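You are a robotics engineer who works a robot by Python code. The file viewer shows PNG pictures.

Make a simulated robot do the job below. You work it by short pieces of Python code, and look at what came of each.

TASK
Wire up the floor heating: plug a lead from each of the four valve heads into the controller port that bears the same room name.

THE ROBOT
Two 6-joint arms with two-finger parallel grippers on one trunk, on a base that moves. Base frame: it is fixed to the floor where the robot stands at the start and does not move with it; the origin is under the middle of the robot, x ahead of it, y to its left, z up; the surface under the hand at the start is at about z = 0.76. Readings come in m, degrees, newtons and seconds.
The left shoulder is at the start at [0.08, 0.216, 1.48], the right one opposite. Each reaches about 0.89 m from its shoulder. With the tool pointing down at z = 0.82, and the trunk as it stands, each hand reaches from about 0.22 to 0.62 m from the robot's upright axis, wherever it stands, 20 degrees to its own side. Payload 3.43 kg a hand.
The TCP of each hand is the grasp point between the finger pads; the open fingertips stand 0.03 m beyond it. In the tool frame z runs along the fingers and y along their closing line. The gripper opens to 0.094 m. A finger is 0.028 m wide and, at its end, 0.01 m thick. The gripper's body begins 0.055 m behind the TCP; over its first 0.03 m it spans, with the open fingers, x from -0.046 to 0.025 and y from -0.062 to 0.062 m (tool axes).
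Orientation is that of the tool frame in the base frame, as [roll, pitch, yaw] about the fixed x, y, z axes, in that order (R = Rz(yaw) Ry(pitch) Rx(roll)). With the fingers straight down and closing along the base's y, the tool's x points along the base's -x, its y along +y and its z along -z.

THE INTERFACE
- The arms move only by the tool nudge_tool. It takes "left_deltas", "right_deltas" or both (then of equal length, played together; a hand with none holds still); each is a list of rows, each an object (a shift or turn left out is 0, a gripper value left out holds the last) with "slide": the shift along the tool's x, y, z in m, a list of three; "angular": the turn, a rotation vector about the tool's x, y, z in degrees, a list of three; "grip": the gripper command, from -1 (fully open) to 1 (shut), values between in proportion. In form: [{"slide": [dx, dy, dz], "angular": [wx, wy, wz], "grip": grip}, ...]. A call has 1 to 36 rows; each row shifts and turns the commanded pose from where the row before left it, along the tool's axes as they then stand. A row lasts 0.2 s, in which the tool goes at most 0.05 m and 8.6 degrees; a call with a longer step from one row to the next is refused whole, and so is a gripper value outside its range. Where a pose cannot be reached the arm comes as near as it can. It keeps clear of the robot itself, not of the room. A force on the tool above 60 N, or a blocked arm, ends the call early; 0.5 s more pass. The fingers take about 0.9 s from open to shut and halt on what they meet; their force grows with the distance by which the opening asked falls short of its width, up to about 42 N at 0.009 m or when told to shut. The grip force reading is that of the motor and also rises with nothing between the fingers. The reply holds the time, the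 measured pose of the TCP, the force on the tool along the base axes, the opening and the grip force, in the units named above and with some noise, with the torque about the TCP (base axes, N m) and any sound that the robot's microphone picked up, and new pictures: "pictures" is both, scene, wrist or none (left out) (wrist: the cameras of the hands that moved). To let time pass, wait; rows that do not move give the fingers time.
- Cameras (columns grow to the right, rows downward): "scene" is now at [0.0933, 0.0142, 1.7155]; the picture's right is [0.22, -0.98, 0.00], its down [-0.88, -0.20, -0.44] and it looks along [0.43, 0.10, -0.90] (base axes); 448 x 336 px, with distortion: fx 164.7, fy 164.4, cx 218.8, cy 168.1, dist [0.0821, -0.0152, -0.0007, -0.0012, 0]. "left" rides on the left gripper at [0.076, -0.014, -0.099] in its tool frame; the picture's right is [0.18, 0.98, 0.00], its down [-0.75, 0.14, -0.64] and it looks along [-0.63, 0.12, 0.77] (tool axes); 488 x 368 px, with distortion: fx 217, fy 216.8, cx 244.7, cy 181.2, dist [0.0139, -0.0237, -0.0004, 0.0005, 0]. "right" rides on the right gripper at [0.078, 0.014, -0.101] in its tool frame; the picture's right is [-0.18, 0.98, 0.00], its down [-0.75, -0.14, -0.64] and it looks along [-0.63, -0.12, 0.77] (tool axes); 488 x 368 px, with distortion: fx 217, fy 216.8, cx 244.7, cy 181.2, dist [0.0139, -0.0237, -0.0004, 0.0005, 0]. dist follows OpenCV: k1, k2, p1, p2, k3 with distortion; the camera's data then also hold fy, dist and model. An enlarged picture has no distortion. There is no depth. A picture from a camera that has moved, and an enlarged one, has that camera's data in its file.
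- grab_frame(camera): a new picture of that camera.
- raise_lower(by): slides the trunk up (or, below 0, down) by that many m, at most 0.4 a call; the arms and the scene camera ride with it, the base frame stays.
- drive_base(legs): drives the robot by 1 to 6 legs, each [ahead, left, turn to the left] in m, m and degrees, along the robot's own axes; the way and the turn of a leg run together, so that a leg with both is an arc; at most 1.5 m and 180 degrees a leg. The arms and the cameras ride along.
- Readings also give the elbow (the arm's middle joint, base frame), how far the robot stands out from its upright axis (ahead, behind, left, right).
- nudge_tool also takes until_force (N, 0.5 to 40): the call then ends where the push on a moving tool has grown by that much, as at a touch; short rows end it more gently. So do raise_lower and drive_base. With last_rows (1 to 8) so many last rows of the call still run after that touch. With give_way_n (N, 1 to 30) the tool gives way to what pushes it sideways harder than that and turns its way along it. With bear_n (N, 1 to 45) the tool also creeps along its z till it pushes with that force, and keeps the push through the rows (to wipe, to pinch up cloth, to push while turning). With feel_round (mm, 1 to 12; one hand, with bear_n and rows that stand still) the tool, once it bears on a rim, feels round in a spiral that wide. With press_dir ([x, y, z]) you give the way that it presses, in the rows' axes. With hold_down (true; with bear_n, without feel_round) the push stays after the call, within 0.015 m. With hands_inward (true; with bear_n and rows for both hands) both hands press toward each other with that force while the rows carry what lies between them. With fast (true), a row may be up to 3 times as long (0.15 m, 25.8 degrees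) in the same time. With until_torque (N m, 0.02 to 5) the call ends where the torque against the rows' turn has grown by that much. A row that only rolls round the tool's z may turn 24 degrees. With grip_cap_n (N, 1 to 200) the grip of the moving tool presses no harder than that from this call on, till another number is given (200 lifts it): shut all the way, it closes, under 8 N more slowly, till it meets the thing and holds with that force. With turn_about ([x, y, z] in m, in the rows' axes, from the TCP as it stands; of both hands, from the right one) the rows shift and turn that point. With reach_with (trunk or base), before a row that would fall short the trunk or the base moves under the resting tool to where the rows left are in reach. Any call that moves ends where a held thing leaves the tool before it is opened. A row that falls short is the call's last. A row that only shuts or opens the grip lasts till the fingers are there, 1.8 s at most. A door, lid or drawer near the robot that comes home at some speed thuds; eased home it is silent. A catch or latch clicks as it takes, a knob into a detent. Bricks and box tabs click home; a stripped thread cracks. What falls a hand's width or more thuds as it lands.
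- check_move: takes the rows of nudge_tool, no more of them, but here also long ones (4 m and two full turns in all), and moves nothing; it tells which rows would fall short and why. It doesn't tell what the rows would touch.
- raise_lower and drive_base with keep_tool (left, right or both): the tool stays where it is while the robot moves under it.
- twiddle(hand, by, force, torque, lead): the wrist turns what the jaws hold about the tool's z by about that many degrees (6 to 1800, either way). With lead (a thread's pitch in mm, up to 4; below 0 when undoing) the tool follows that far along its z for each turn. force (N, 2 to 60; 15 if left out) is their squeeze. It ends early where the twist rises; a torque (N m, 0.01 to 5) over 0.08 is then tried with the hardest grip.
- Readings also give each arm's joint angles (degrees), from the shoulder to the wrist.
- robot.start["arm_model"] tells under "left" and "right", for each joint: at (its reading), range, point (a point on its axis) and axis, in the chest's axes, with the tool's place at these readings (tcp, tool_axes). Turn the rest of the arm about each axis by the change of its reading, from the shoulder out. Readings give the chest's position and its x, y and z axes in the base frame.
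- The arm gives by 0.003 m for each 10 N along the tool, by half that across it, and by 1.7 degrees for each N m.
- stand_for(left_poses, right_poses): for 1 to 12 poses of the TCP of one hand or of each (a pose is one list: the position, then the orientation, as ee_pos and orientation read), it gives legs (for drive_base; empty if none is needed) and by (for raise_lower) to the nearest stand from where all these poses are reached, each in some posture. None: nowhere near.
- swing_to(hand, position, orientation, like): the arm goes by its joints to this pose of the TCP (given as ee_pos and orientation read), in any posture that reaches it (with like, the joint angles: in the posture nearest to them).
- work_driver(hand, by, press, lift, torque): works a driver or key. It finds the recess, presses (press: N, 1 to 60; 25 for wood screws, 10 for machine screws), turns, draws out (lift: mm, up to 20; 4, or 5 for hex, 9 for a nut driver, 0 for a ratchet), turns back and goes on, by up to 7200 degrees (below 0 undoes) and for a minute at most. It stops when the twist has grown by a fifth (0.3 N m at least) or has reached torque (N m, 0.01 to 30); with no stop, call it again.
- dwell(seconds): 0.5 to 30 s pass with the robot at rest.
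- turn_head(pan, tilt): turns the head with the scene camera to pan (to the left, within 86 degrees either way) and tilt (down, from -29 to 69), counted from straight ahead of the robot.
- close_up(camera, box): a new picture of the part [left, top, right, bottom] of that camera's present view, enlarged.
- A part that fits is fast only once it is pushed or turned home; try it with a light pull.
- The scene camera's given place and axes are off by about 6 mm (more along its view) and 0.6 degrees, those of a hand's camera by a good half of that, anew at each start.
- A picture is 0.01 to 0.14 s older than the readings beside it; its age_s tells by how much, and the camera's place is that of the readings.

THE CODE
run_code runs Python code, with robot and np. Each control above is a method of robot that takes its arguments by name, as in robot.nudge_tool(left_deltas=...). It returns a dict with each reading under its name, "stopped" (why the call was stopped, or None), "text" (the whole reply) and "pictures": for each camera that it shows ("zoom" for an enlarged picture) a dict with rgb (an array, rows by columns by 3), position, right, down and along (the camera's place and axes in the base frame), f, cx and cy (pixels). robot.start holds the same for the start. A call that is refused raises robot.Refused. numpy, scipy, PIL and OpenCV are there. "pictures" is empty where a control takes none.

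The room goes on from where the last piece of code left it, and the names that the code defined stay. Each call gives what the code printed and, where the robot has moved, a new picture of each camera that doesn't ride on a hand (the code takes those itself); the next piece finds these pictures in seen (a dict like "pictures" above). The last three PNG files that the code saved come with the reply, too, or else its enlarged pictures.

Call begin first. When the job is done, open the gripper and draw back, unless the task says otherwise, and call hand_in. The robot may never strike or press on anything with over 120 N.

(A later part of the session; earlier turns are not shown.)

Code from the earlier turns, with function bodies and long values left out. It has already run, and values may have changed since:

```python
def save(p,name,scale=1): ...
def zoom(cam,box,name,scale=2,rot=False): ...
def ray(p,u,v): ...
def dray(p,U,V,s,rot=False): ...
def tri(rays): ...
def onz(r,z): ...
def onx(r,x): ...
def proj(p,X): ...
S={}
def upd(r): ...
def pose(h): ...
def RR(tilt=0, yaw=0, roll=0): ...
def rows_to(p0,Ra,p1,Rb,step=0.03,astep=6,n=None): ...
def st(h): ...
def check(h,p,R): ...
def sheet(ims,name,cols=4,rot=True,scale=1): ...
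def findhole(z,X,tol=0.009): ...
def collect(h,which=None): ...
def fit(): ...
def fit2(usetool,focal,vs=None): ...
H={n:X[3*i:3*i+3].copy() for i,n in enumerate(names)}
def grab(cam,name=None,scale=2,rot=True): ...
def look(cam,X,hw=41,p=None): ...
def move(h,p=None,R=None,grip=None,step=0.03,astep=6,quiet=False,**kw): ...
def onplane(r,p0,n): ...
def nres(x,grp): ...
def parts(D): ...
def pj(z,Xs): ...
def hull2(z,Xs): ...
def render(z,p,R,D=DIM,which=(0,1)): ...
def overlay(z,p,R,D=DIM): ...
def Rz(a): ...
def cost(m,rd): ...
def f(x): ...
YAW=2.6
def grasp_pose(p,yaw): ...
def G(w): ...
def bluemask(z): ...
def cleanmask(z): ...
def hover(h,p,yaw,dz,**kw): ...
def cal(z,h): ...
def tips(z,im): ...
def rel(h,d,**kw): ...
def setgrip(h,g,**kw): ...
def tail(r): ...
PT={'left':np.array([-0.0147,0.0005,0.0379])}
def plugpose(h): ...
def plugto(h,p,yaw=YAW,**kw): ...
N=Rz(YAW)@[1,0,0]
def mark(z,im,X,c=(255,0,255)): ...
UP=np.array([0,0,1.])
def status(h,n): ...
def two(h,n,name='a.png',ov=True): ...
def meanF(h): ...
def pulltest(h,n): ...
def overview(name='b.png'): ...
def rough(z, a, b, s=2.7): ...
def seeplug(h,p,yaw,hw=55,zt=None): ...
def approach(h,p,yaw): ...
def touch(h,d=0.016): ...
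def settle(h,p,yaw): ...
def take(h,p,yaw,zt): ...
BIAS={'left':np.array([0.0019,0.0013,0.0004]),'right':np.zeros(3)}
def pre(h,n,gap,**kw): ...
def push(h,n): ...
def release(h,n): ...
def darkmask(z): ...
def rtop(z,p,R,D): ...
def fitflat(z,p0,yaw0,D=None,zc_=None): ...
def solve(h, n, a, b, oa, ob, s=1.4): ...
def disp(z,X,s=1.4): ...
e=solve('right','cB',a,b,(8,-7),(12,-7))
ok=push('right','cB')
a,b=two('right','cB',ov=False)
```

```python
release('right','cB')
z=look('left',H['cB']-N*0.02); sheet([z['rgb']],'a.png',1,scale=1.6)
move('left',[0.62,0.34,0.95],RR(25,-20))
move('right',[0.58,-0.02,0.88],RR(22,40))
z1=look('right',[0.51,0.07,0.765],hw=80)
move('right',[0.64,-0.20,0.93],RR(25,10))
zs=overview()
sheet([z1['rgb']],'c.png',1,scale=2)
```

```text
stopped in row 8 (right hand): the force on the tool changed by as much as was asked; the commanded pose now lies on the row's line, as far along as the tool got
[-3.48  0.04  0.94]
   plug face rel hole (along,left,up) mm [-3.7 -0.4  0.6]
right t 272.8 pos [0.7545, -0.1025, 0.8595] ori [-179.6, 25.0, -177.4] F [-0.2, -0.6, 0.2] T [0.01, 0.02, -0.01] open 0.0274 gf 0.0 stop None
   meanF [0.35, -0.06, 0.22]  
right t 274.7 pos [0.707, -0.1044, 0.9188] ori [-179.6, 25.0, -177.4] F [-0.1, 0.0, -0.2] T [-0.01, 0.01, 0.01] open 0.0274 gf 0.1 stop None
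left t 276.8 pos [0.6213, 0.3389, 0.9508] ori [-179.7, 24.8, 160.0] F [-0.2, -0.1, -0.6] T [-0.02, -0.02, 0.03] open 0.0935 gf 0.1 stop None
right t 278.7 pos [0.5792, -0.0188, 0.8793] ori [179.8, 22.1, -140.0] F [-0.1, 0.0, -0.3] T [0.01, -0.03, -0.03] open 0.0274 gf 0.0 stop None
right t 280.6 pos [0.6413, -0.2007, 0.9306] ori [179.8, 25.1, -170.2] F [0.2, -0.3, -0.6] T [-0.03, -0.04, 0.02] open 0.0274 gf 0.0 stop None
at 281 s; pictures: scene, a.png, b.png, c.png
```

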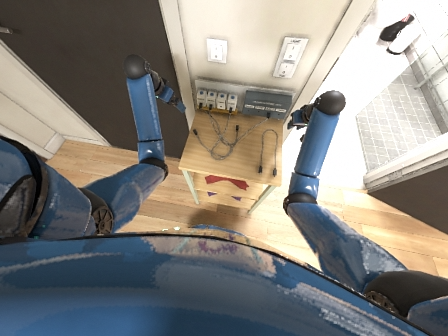

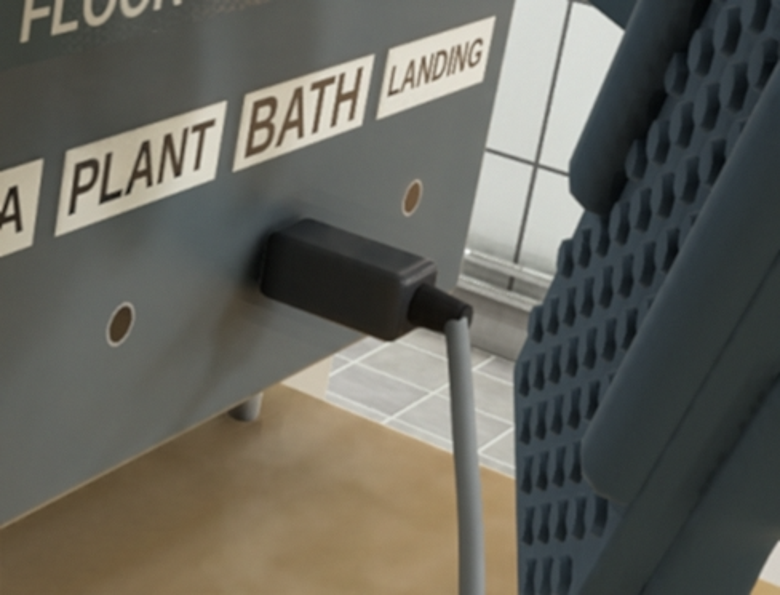

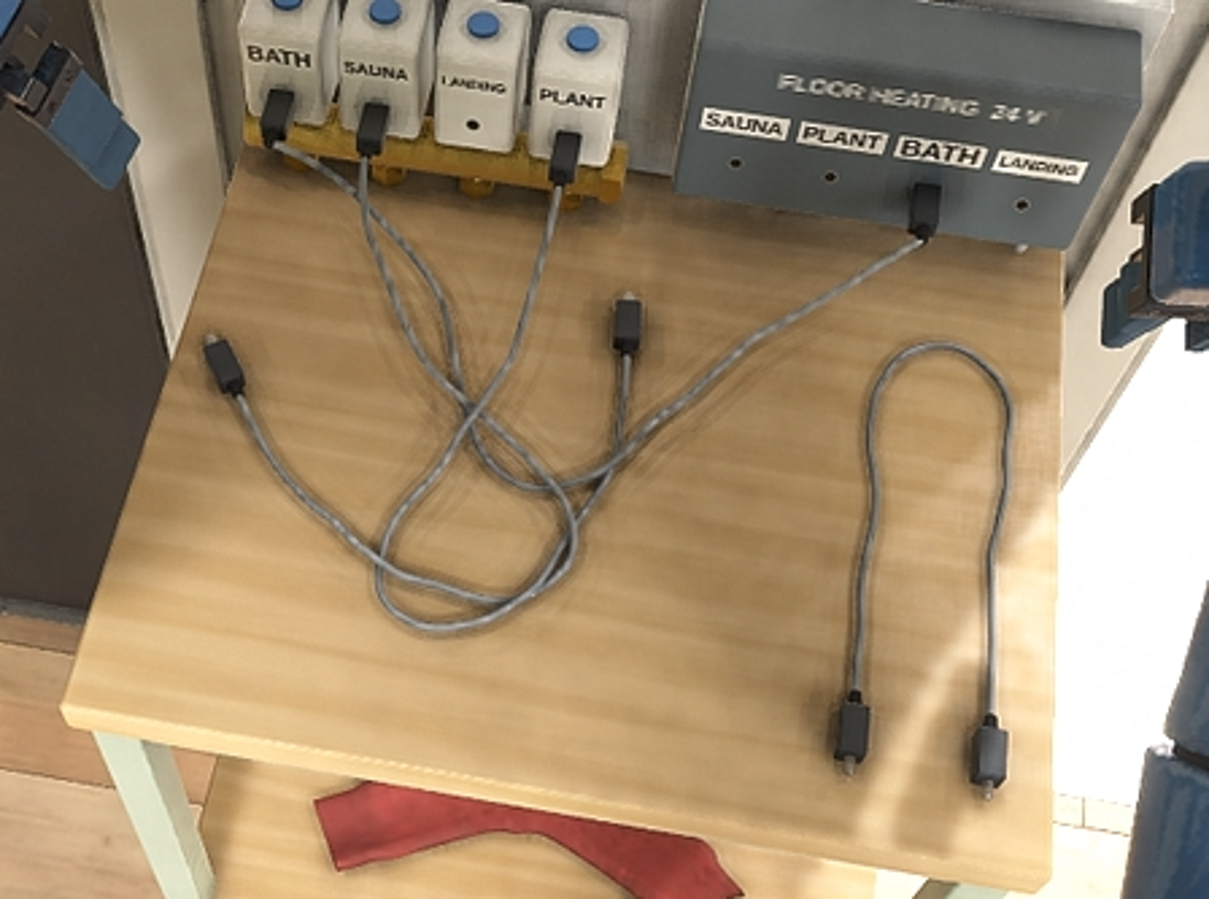

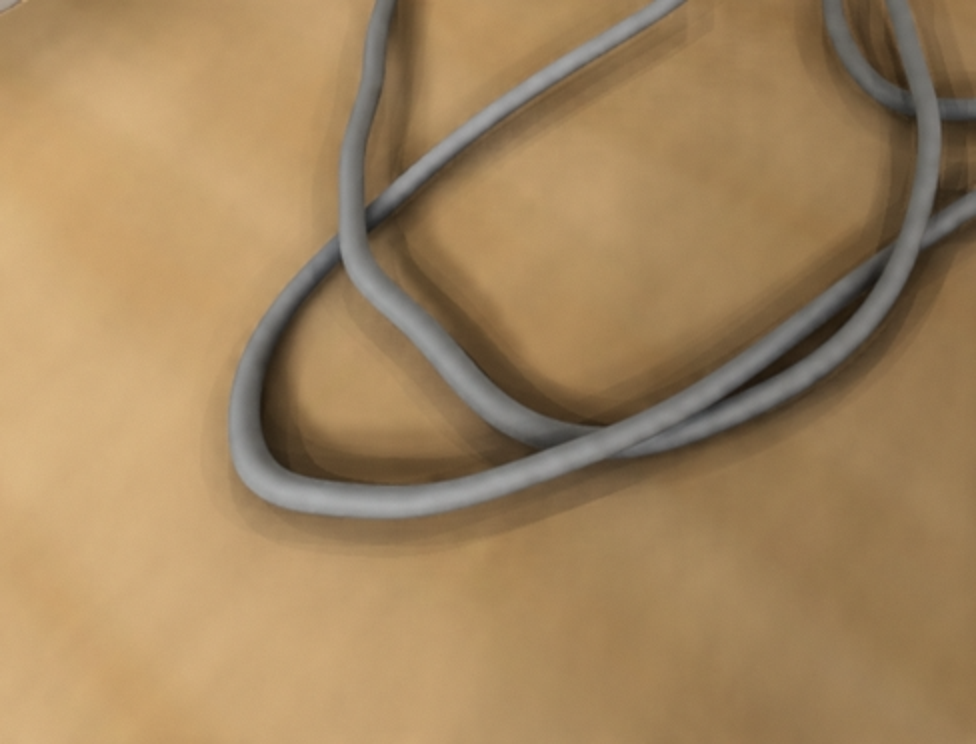

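```python
pA1,yA1=rough(zs,(213,342),(240,395)); print(pA1,yA1)
p,yaw=rough(zs,(628,302),(627,356)); print(p,yaw); p+= [0.010,-0.005,0]
tp,tR=grasp_pose(p,yaw); print(check('right',tp+[0,0,0.07],tR)); print(check('right',tp,tR))
```

```text
[0.6352 0.2762 0.7654] 37.98392297195551
[0.7157 0.0514 0.7654] 9.145712633397158
every row is in reach
every row is in reach
at 281 s; pictures: scene
```

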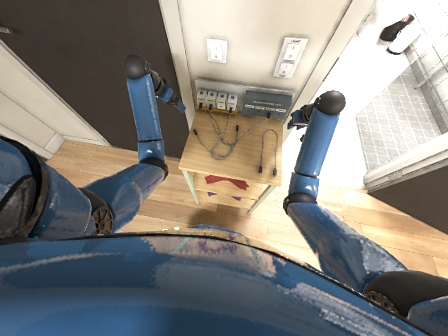

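```python
move('right',tp+[-0.02,0,0.10],tR)
p,yaw=approach('right',p,yaw); print(S['right_joint angles'],S['right_elbow'])
```

```text
right t 282.9 pos [0.6768, 0.0416, 0.893] ori [179.9, 25.0, -170.7] F [0.0, 0.3, -0.7] T [-0.01, -0.02, 0.0] open 0.0274 gf 0.1 stop None
right t 283.9 pos [0.6967, 0.0404, 0.8442] ori [180.0, 25.0, -170.7] F [-0.2, 0.3, 0.2] T [-0.01, 0.02, -0.01] open 0.0354 gf 0.0 stop None
 plug [0.7226 0.0447 0.7654] 8.5 0.99 in tool [0.0095 0.0001 0.0825]
right t 284.7 pos [0.6966, 0.0419, 0.8159] ori [180.0, 24.9, -171.7] F [0.1, 0.3, 0.8] T [0.01, 0.0, -0.01] open 0.0354 gf 0.0 stop None
 plug [0.7246 0.0456 0.7654] 8.4 0.99 in tool [-0.0044 -0.0003  0.0577]
[-24.8, 40.6, 0.0, 56.2, -7.2, -72.8, 17.2] [0.3189, -0.1031, 0.9999]
at 285 s; pictures: scene, a.png, l.png
```

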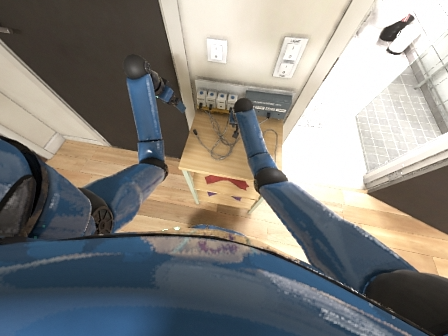

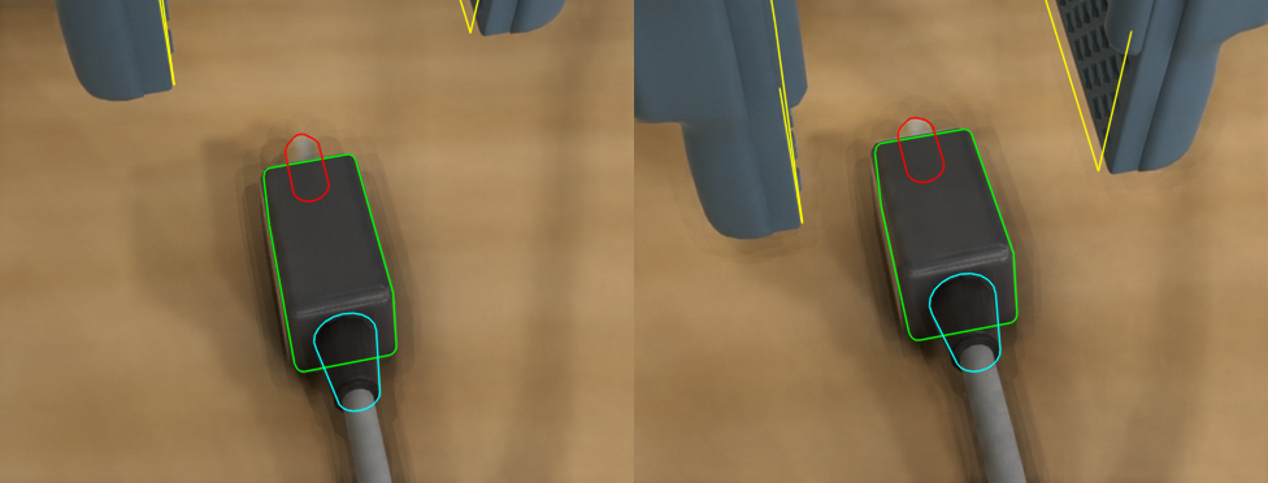

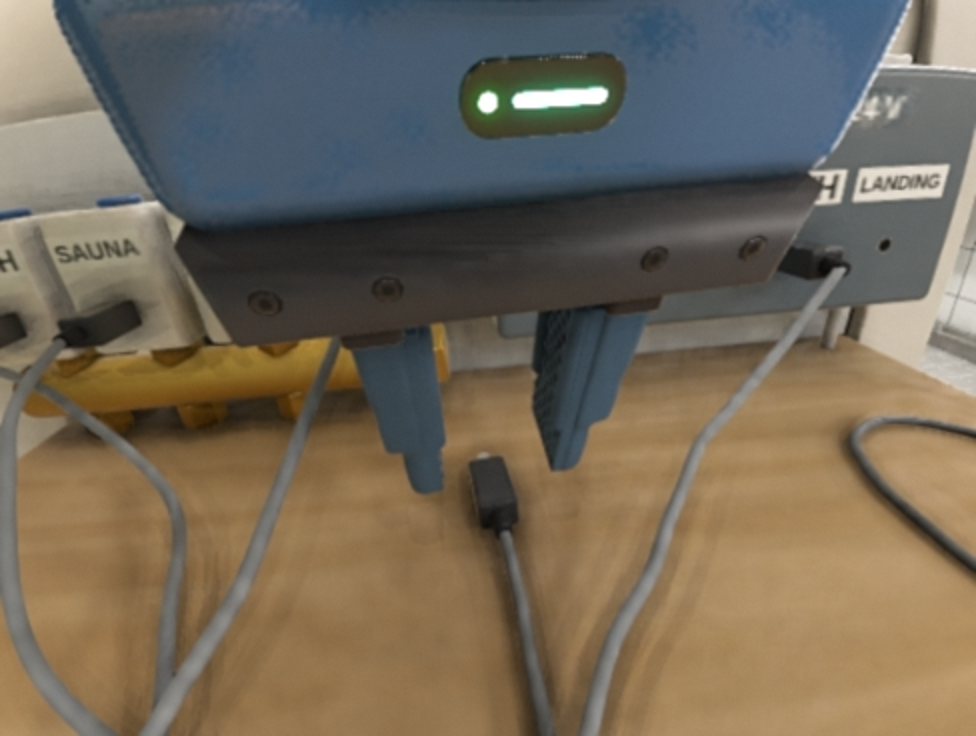

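```python
p,yaw,zt=settle('right',p,yaw)
take('right',p,yaw,zt); print(PT)
rel('right',[0,0,0.03],step=0.008,until_force=3)
plugto('right',[0.735,0.02,0.838],yaw=YAW,step=0.008,astep=3,until_force=3)
BIAS['right']=np.array([-0.0025,-0.0006,0.0014])
plugto('right',H['cP']-N*0.03+UP*0.005,step=0.008,astep=3,until_force=3)
pre('right','cP',0.005,step=0.005,astep=3,until_force=3)
move('left',[0.69,0.17,0.92],RR(33,-55),grip=-1)
print(meanF('right')); status('right','cP')
a,b=two('right','cP','c.png'); print(disp(a,H['cP']),disp(b,H['cP']))
```

```text
plug [0.7232 0.0451 0.7654] 8.0 0.95 in tool [-0.0107  0.0006  0.0448]
   stopped in row 9 (right hand): the force on the tool changed by as much as was asked; the commanded pose now lies on the row's line, as far along as the tool got
 touch z 0.7935 stopped
 plug [0.7224 0.0445 0.7664] 8.3 0.94 in tool [-0.0137 -0.001   0.0362]
 err [-0.0005 -0.0005] yaw err -0.1
right t 290.2 pos [0.6946, 0.0414, 0.7937] ori [179.9, 25.4, -172.3] F [-0.3, -0.3, -0.4] T [0.03, 0.01, 0.0] open 0.0135 gf 41.9 stop None
   meanF [-0.27, 0.07, 0.02]  
{'left': array([-0.0145,  0.0005,  0.0375]), 'right': array([-0.0134, -0.0005,  0.037 ])}
right t 291.8 pos [0.696, 0.0405, 0.824] ori [179.9, 25.4, -172.2] F [0.9, -1.0, -0.2] T [0.04, 0.0, 0.02] open 0.0135 gf 41.8 stop None
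right t 294.1 pos [0.7061, 0.0203, 0.866] ori [-179.7, 24.9, -177.1] F [-0.3, 0.2, -0.1] T [-0.03, -0.01, -0.01] open 0.0135 gf 42.5 stop None
right t 297.5 pos [0.7252, -0.0513, 0.8628] ori [-179.7, 24.9, -177.1] F [-0.3, 0.3, 0.6] T [0.0, 0.0, -0.01] open 0.0135 gf 42.0 stop None
right t 298.4 pos [0.7373, -0.0512, 0.8601] ori [179.7, 25.1, -178.0] F [-1.1, 0.8, -0.5] T [0.04, -0.01, -0.01] open 0.0135 gf 42.0 stop None
left t 300.5 pos [0.6901, 0.1696, 0.9219] ori [179.9, 33.2, 125.1] F [-0.5, 0.6, -0.2] T [-0.02, 0.03, -0.01] open 0.0935 gf 0.1 stop None
[ 0.17  0.02 -0.1 ]
   plug face rel hole (along,left,up) mm [-18.   -0.6   1.6]
[313.0081 210.5415] [272.7978 241.7742]
at 301 s; pictures: scene, a.png, b.png, c.png
```

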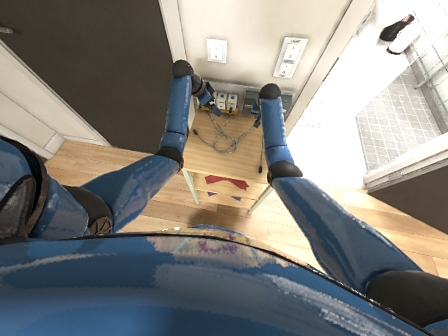

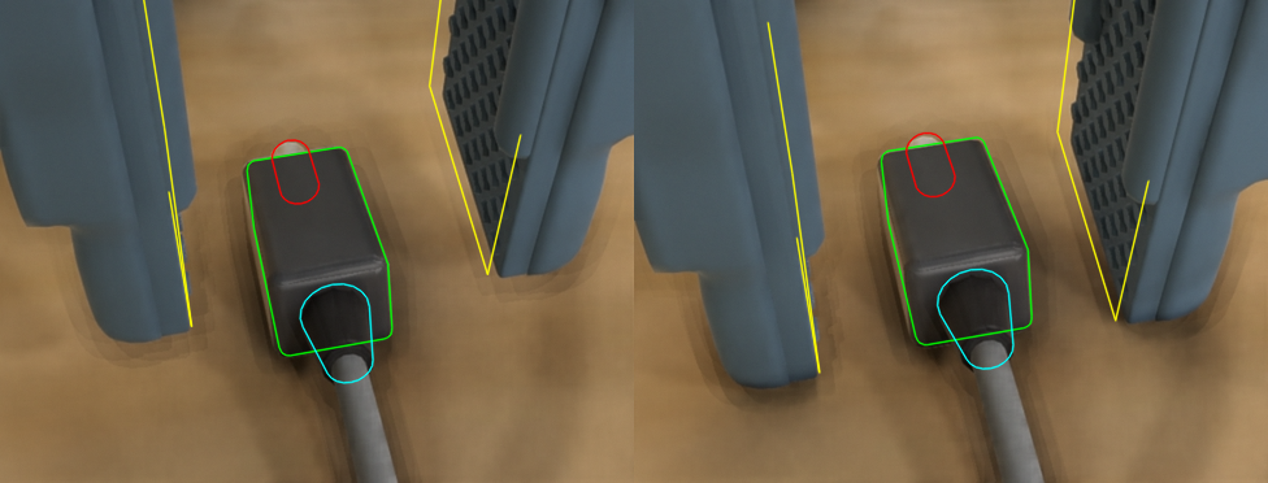

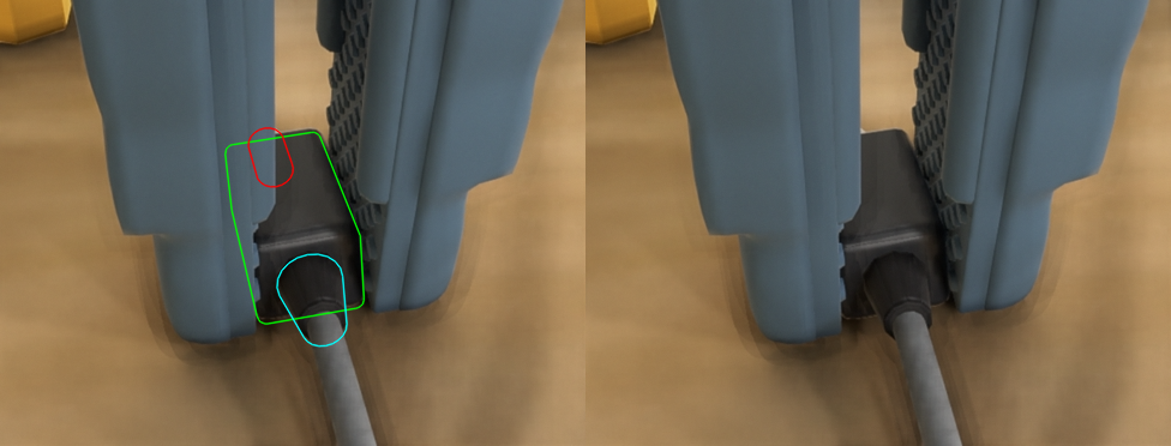

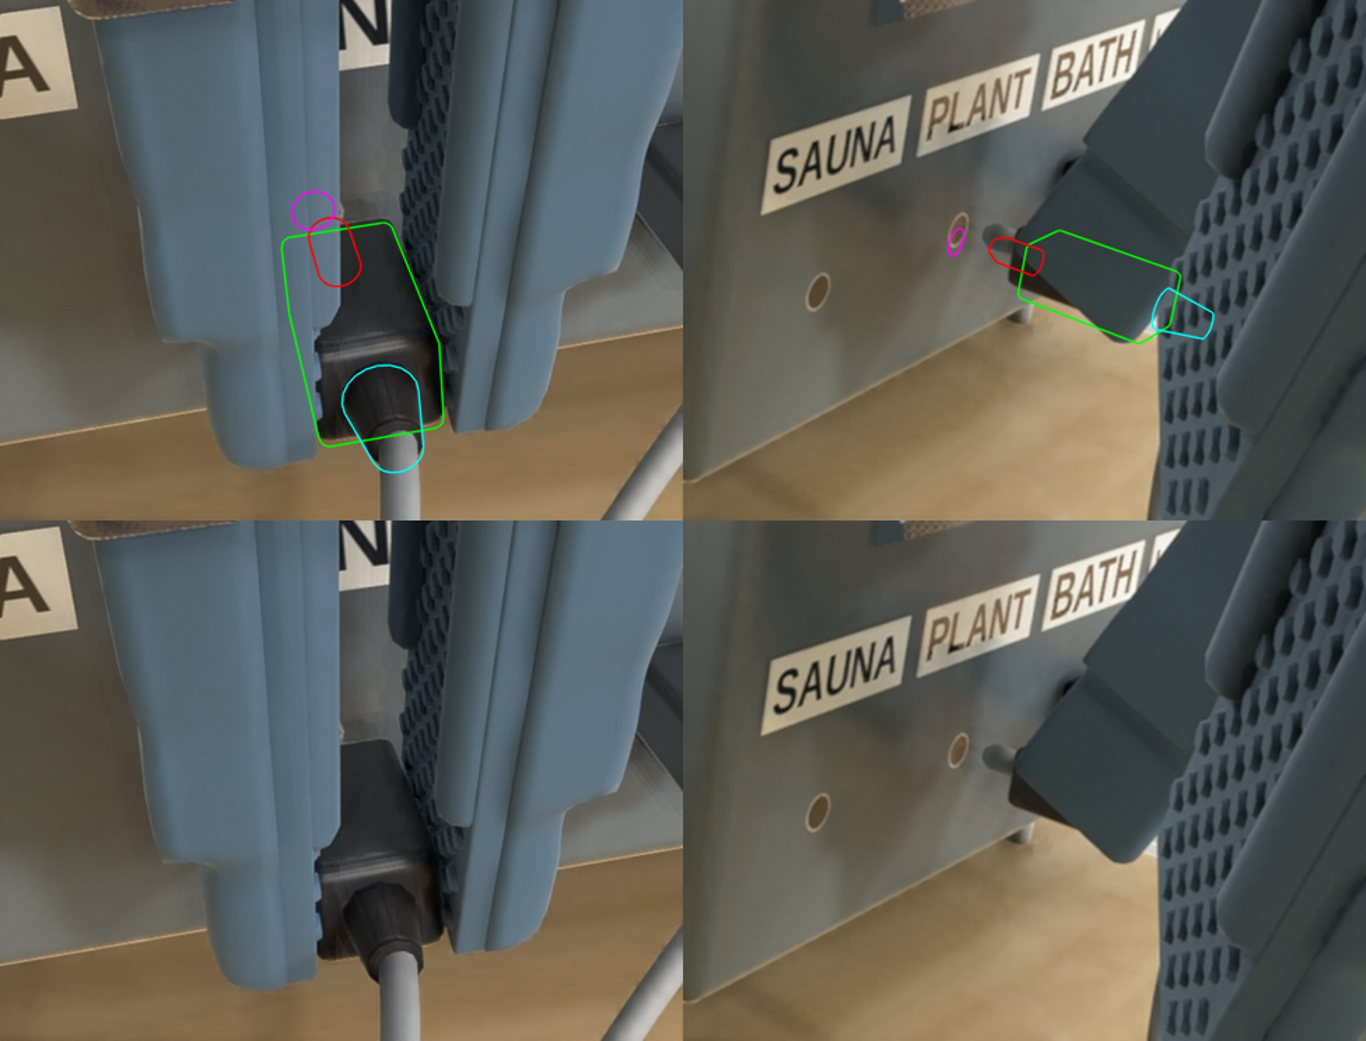

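```python
e=solve('right','cP',a,b,(6,5.5),(9,1.5))
rel('right',Rz(YAW)@[-0.013-e[0],-e[1],-e[2]],step=0.002)
status('right','cP'); a,b=two('right','cP','b.png',ov=False)
ok=push('right','cP'); print(ok)
a,b=two('right','cP',ov=False)
```

```text
bias [-1.8 -0.6  0.1] resid [-0.  -0.3  0.1  0.4] true plug face rel hole [-16.2  -0.1   1.5]
right t 302.1 pos [0.7402, -0.0498, 0.8593] ori [179.7, 25.1, -178.0] F [0.1, 0.2, -0.3] T [0.0, -0.02, -0.01] open 0.0135 gf 42.2 stop None
   plug face rel hole (along,left,up) mm [-14.8   0.8   0.9]
   stopped in row 12 (right hand): the force on the tool changed by as much as was asked; the commanded pose now lies on the row's line, as far along as the tool got
[-2.81  0.72  0.82]
   plug face rel hole (along,left,up) mm [-7.2  0.4  0.1]
   heard: snap | stopped in row 13 (right hand): the force on the tool changed by as much as was asked; the commanded pose now lies on the row's line, as far along as the tool got
[-6.87 -0.13  1.21]
   plug face rel hole (along,left,up) mm [-2.   0.4 -0.2]
   F [-5.9   0.36  0.63] along -2.0
   F [-4.44  0.27  0.8 ] along -1.9
   F [-1.21  0.28  0.39] along -2.0
   F [2.22 0.42 1.18] along -2.0
True
at 313 s; pictures: scene, b.png, a.png
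```

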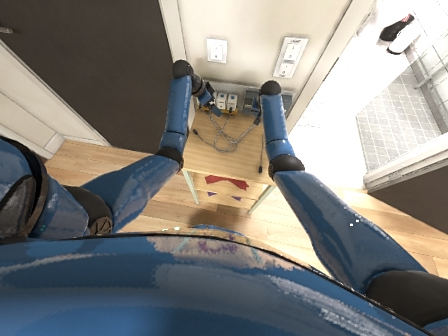

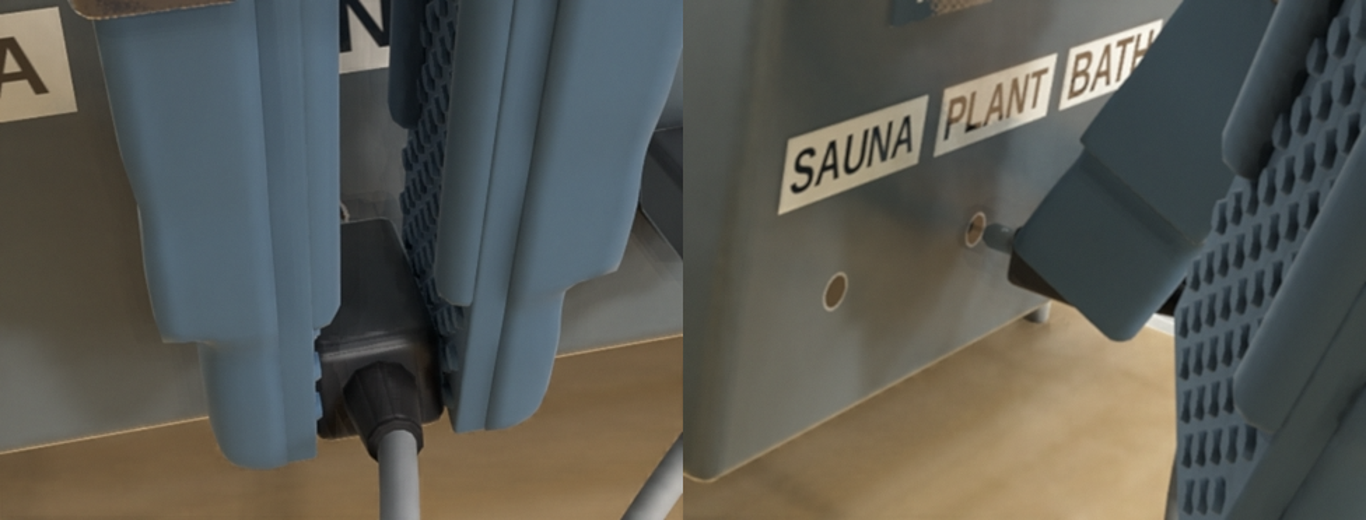

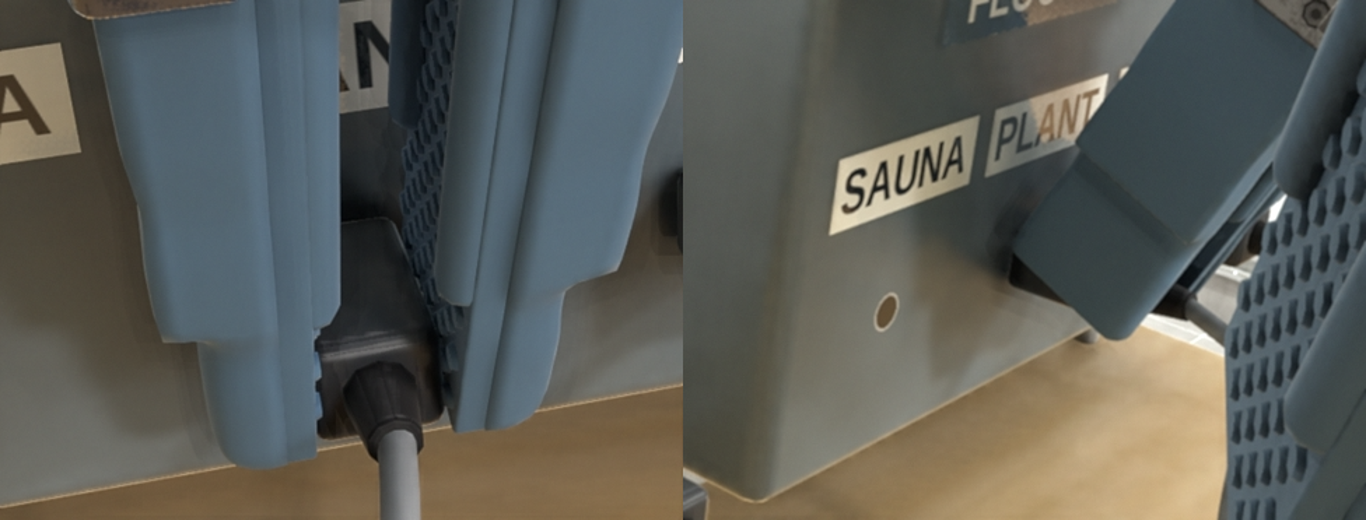

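```python
release('right','cP')
z=look('left',H['cP']-N*0.02); sheet([z['rgb']],'a.png',1,scale=1.6)
move('left',[0.62,0.34,0.95],RR(25,-20))
move('right',[0.64,-0.20,0.93],RR(25,10),grip=-1)
zs=overview()
```

```text
stopped in row 7 (right hand): the force on the tool changed by as much as was asked; the commanded pose now lies on the row's line, as far along as the tool got
[-3.5   0.48  1.38]
   plug face rel hole (along,left,up) mm [-1.9  0.4 -0.3]
right t 317.8 pos [0.7537, -0.0499, 0.8582] ori [179.4, 24.7, -177.9] F [-0.1, 0.0, -0.1] T [0.01, 0.01, 0.02] open 0.0274 gf 0.1 stop None
   meanF [0.53, -0.08, -0.07]  
right t 319.9 pos [0.7057, -0.0521, 0.9185] ori [179.4, 24.8, -177.8] F [-0.6, 0.9, -0.1] T [-0.03, 0.01, 0.02] open 0.0274 gf 0.0 stop None
left t 321.8 pos [0.6207, 0.3416, 0.9485] ori [179.9, 25.2, 160.1] F [0.0, 0.2, -0.4] T [0.0, 0.0, -0.01] open 0.0935 gf 0.0 stop None
right t 323.6 pos [0.64, -0.2003, 0.93] ori [-179.8, 25.4, -169.8] F [0.2, 0.0, 0.9] T [0.01, 0.0, 0.02] open 0.0935 gf 0.0 stop None
at 324 s; pictures: scene, a.png, b.png
```

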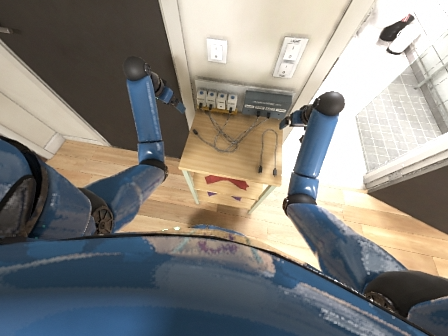

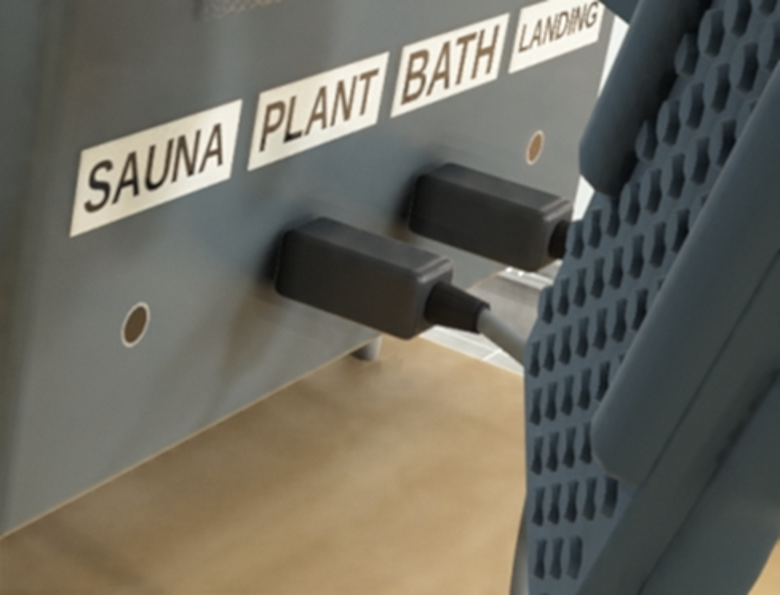

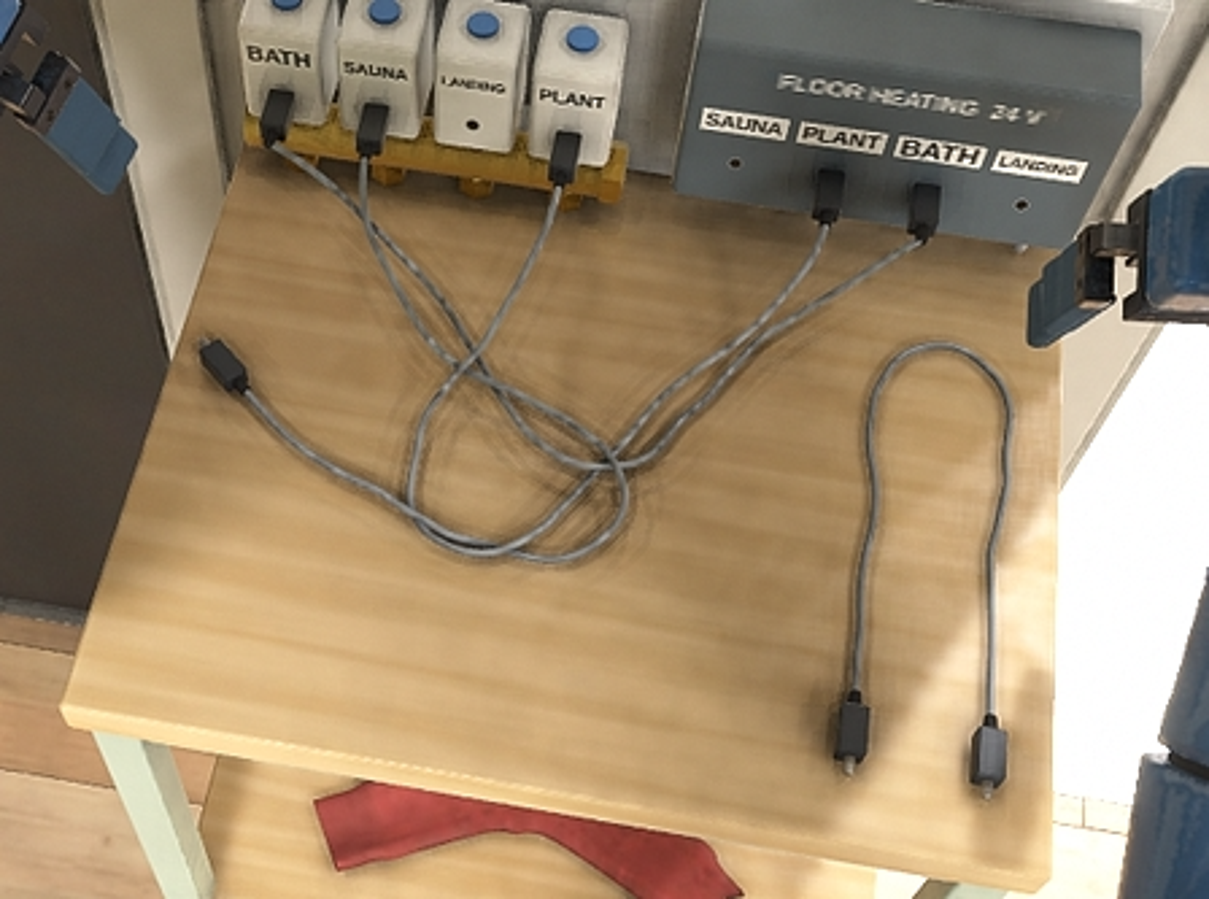

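```python
p,yaw=rough(zs,(209,346),(247,391)); print(p,yaw); p+= [0.007,-0.006,0]
tp,tR=grasp_pose(p,yaw); print(check('left',tp+[0,0,0.07],tR)); print(check('left',tp,tR))
move('left',tp+[0,0,0.09],tR)
p,yaw=approach('left',p,yaw); print(S['left_joint angles'],S['left_elbow'])
```

```text
[0.6321 0.2775 0.7654] 49.25889756038918
every row is in reach
every row is in reach
left t 326.3 pos [0.6203, 0.2489, 0.8851] ori [179.9, 25.0, -131.0] F [0.0, 0.3, 1.0] T [-0.03, -0.01, -0.01] open 0.0935 gf 0.1 stop None
left t 327.7 pos [0.6195, 0.2494, 0.842] ori [-179.9, 25.0, -130.6] F [-0.3, 0.2, -0.3] T [-0.02, 0.03, -0.03] open 0.0356 gf 0.0 stop None
 plug [0.6373 0.2699 0.7654] 50.3 1.0 in tool [ 0.0078 -0.      0.0809]
left t 328.9 pos [0.6197, 0.2483, 0.8177] ori [-179.9, 25.0, -129.8] F [0.2, 0.0, 0.1] T [0.0, 0.01, 0.03] open 0.0356 gf 0.0 stop None
 plug [0.6391 0.2718 0.7654] 50.3 0.99 in tool [-0.0055  0.0002  0.0603]
[-4.0, 22.6, 0.0, 87.1, -20.0, -94.1, 50.0] [0.2552, 0.2034, 0.9312]
at 329 s; pictures: scene, a.png, l.png
```

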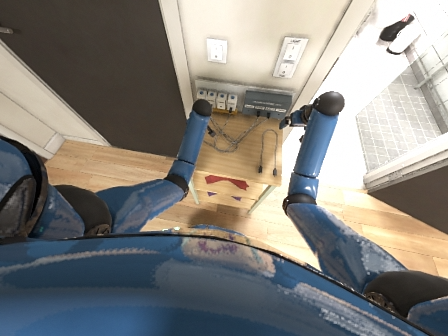

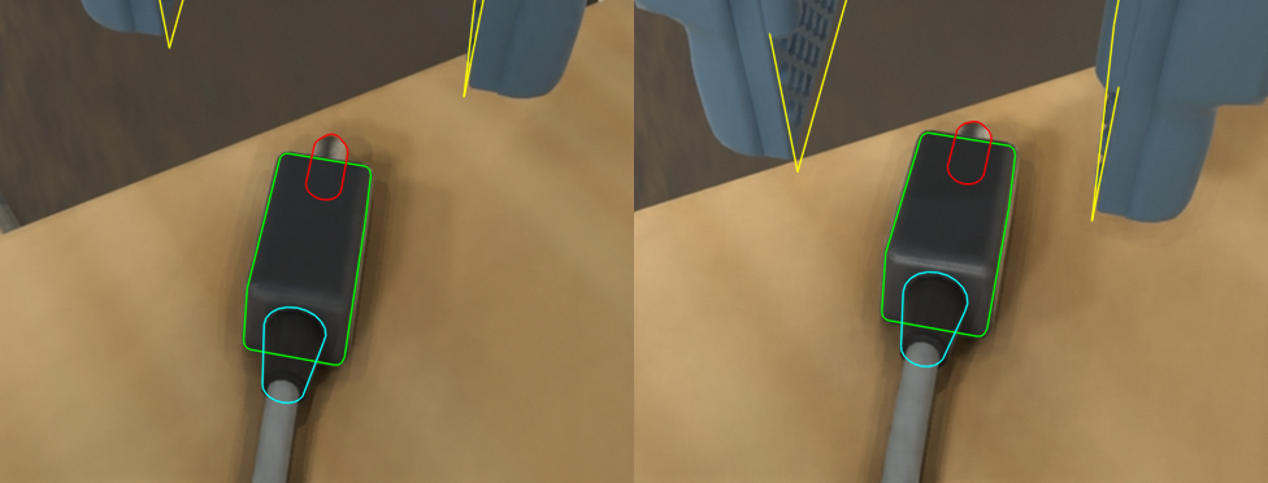

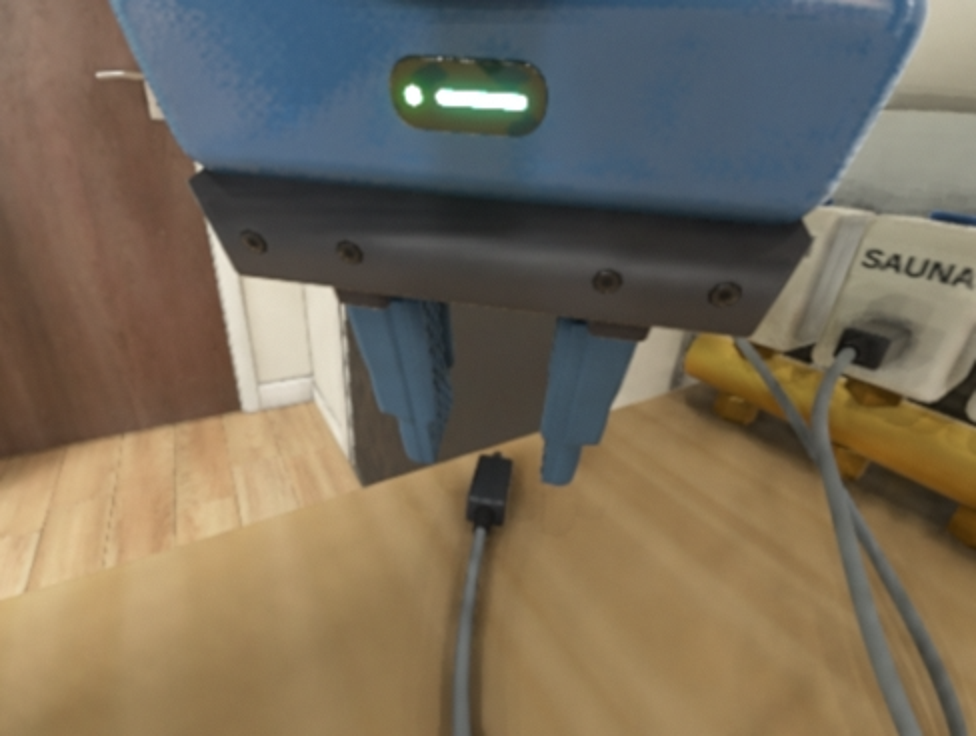

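```python
p,yaw,zt=settle('left',p,yaw)
```

```text
plug [0.6394 0.2729 0.7654] 50.4 0.98 in tool [-0.0118  0.0001  0.0447]
   stopped in row 8 (left hand): the force on the tool changed by as much as was asked; the commanded pose now lies on the row's line, as far along as the tool got
 touch z 0.7938 stopped
 plug [0.6387 0.2708 0.7667] 50.8 0.98 in tool [-0.0127  0.0004  0.0358]
 err [-0.0025 -0.0001] yaw err 0.6
   stopped in row 5 (left hand): the force on the tool changed by as much as was asked; the commanded pose now lies on the row's line, as far along as the tool got
 touch z 0.7929 stopped
 plug [0.6373 0.2714 0.7658] 50.7 0.98 in tool [-0.0152 -0.0001  0.037 ]
 err [ 0.0002 -0.0006] yaw err 0.5
at 335 s; pictures: scene, a.png
```

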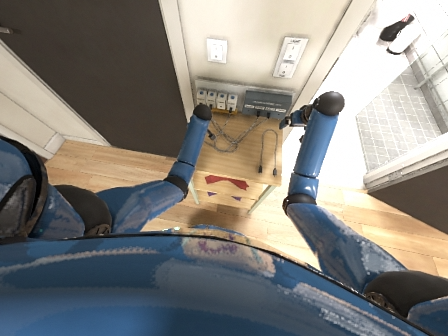

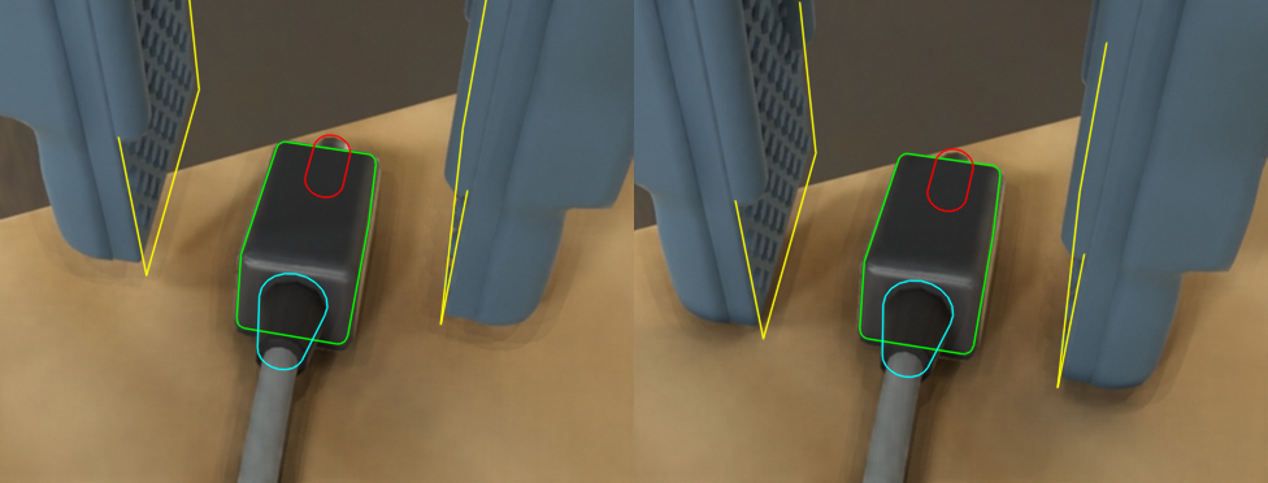

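```python
take('left',p,yaw,zt); print(PT)
rel('left',[0,0,0.03],step=0.008,until_force=3)
plugto('left',[0.63,0.22,0.86],yaw=35,step=0.008,astep=3,until_force=3)
plugto('left',[0.66,0.10,0.885],yaw=5,step=0.008,astep=3,until_force=3)
plugto('left',[0.70,0.02,0.86],yaw=-5,step=0.008,astep=3,until_force=3)
print(meanF('left'))
tp,tR=grasp_pose(H['cS']+N*0.008,YAW); print(check('left',tp,tR))
move('right',[0.62,-0.16,0.92],RR(35,60))
z=look('right',[0.62,0.06,0.80],hw=100); sheet([z['rgb']],'a.png',1,scale=2); grab('right','r.png');
```

```text
left t 337.0 pos [0.6203, 0.2485, 0.7941] ori [-180.0, 25.0, -129.3] F [0.3, 0.9, 0.1] T [0.0, 0.01, 0.0] open 0.0139 gf 42.0 stop None
   meanF [-0.44, 0.04, -0.06]  
{'left': array([-0.0149,  0.0005,  0.0377]), 'right': array([-0.0134, -0.0005,  0.037 ])}
left t 338.6 pos [0.6205, 0.2496, 0.8241] ori [-180.0, 25.0, -129.3] F [-0.2, 0.1, 0.3] T [0.01, -0.01, -0.02] open 0.0139 gf 41.9 stop None
left t 342.3 pos [0.6053, 0.2017, 0.8883] ori [179.8, 25.0, -145.2] F [0.2, 0.0, -1.1] T [-0.01, 0.0, -0.03] open 0.0139 gf 42.6 stop None
left t 347.2 pos [0.631, 0.0969, 0.9119] ori [-179.6, 24.9, -174.9] F [0.1, 0.6, 0.0] T [0.04, 0.0, -0.01] open 0.0139 gf 42.1 stop None
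left t 351.1 pos [0.6723, 0.0233, 0.8889] ori [179.9, 25.3, 175.1] F [-0.3, 0.6, 0.3] T [0.01, -0.01, -0.02] open 0.0139 gf 42.2 stop None
[ 0.2  -0.07  0.01]
every row is in reach
right t 353.9 pos [0.6208, -0.1597, 0.9211] ori [179.6, 35.2, -120.2] F [0.3, -0.2, -0.3] T [0.01, 0.0, 0.02] open 0.0935 gf 0.1 stop None
at 354 s; pictures: scene, b.png, a.png, r.png
```

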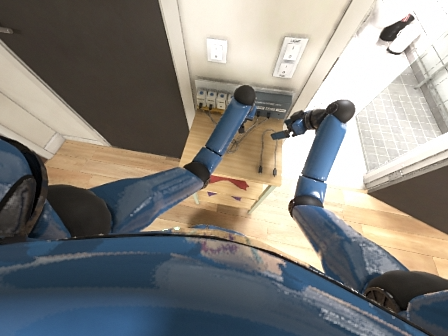

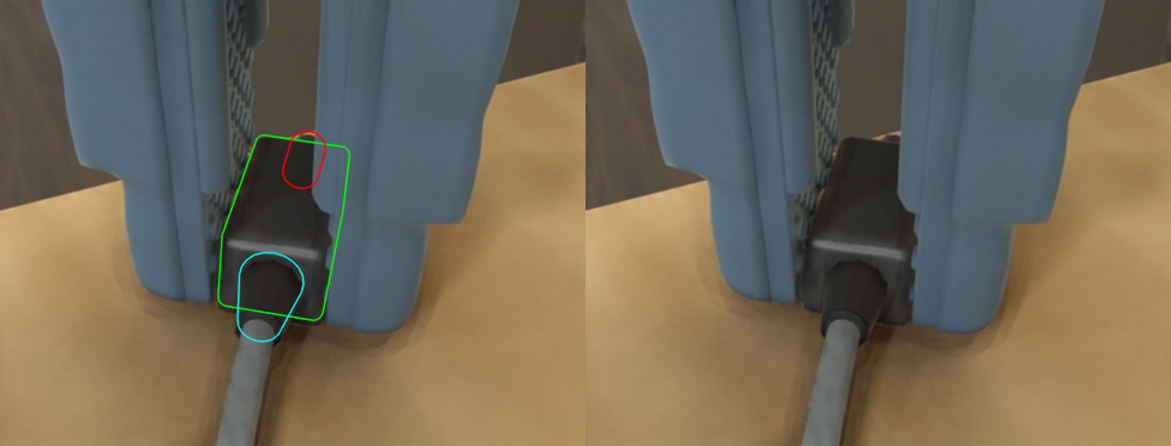

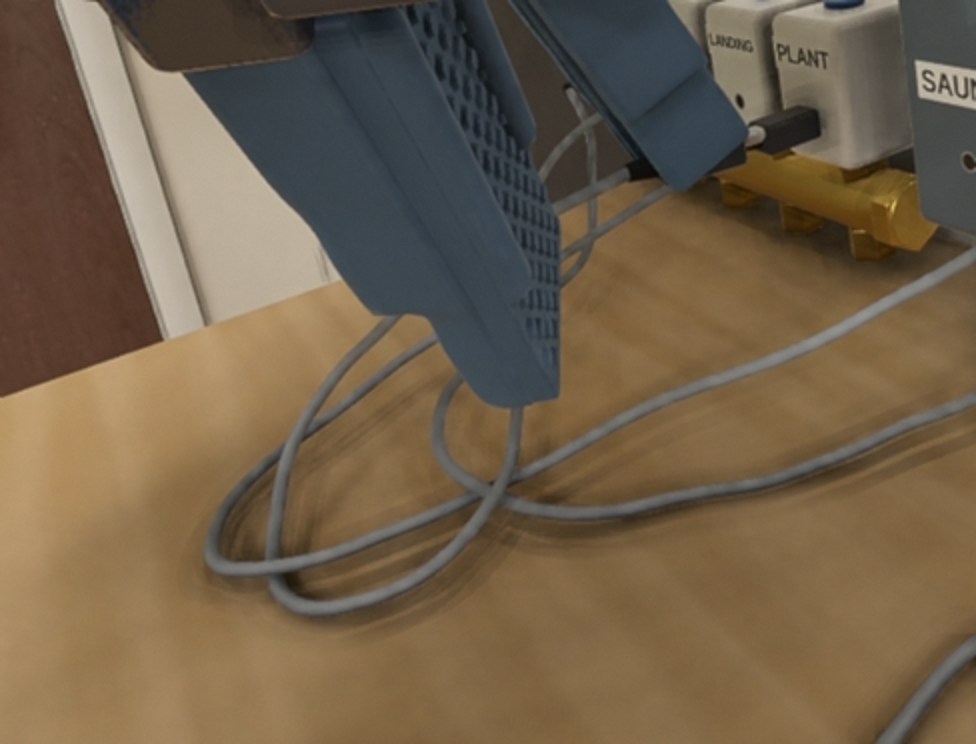

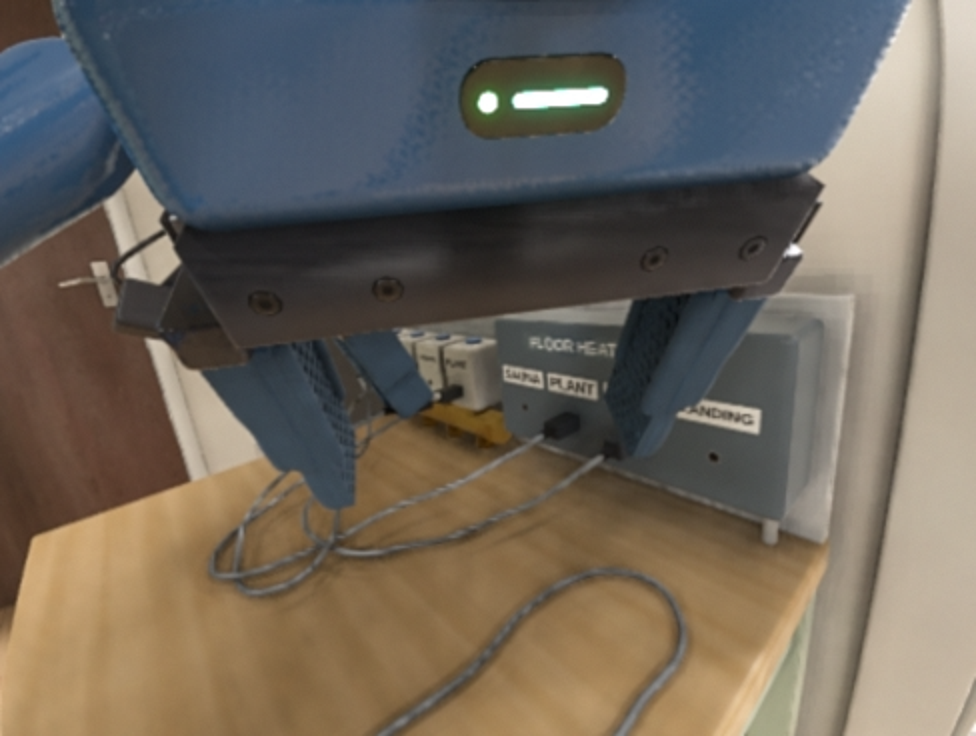

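```python
BIAS['left']=np.array([0.001,0.0005,0.0])
plugto('left',H['cS']-N*0.035+UP*0.004,step=0.008,astep=3,until_force=3)
pre('left','cS',0.006,step=0.005,astep=3,until_force=3)
move('right',[0.70,-0.19,0.92],RR(33,55))
print(meanF('left')); status('left','cS')
a,b=two('left','cS','c.png'); print(disp(a,H['cS']),disp(b,H['cS'])+[683,0])
```

```text
left t 356.6 pos [0.7149, -0.0007, 0.8617] ori [179.9, 24.9, -177.9] F [-0.2, 0.6, -0.2] T [0.01, 0.01, 0.0] open 0.0139 gf 41.6 stop None
left t 358.0 pos [0.736, -0.0004, 0.8593] ori [179.8, 24.8, -177.3] F [-0.7, 0.0, -0.9] T [0.0, -0.02, -0.01] open 0.0139 gf 41.6 stop None
right t 359.1 pos [0.7023, -0.1929, 0.9191] ori [180.0, 32.9, -124.9] F [-0.9, 0.7, 0.8] T [0.01, -0.04, 0.01] open 0.0935 gf 0.2 stop None
[ 0.57  0.23 -0.37]
   plug face rel hole (along,left,up) mm [-15.2  -0.7   0.7]
[342.1641 217.0662] [1066.1958  233.9297]
at 360 s; pictures: scene, c.png
```

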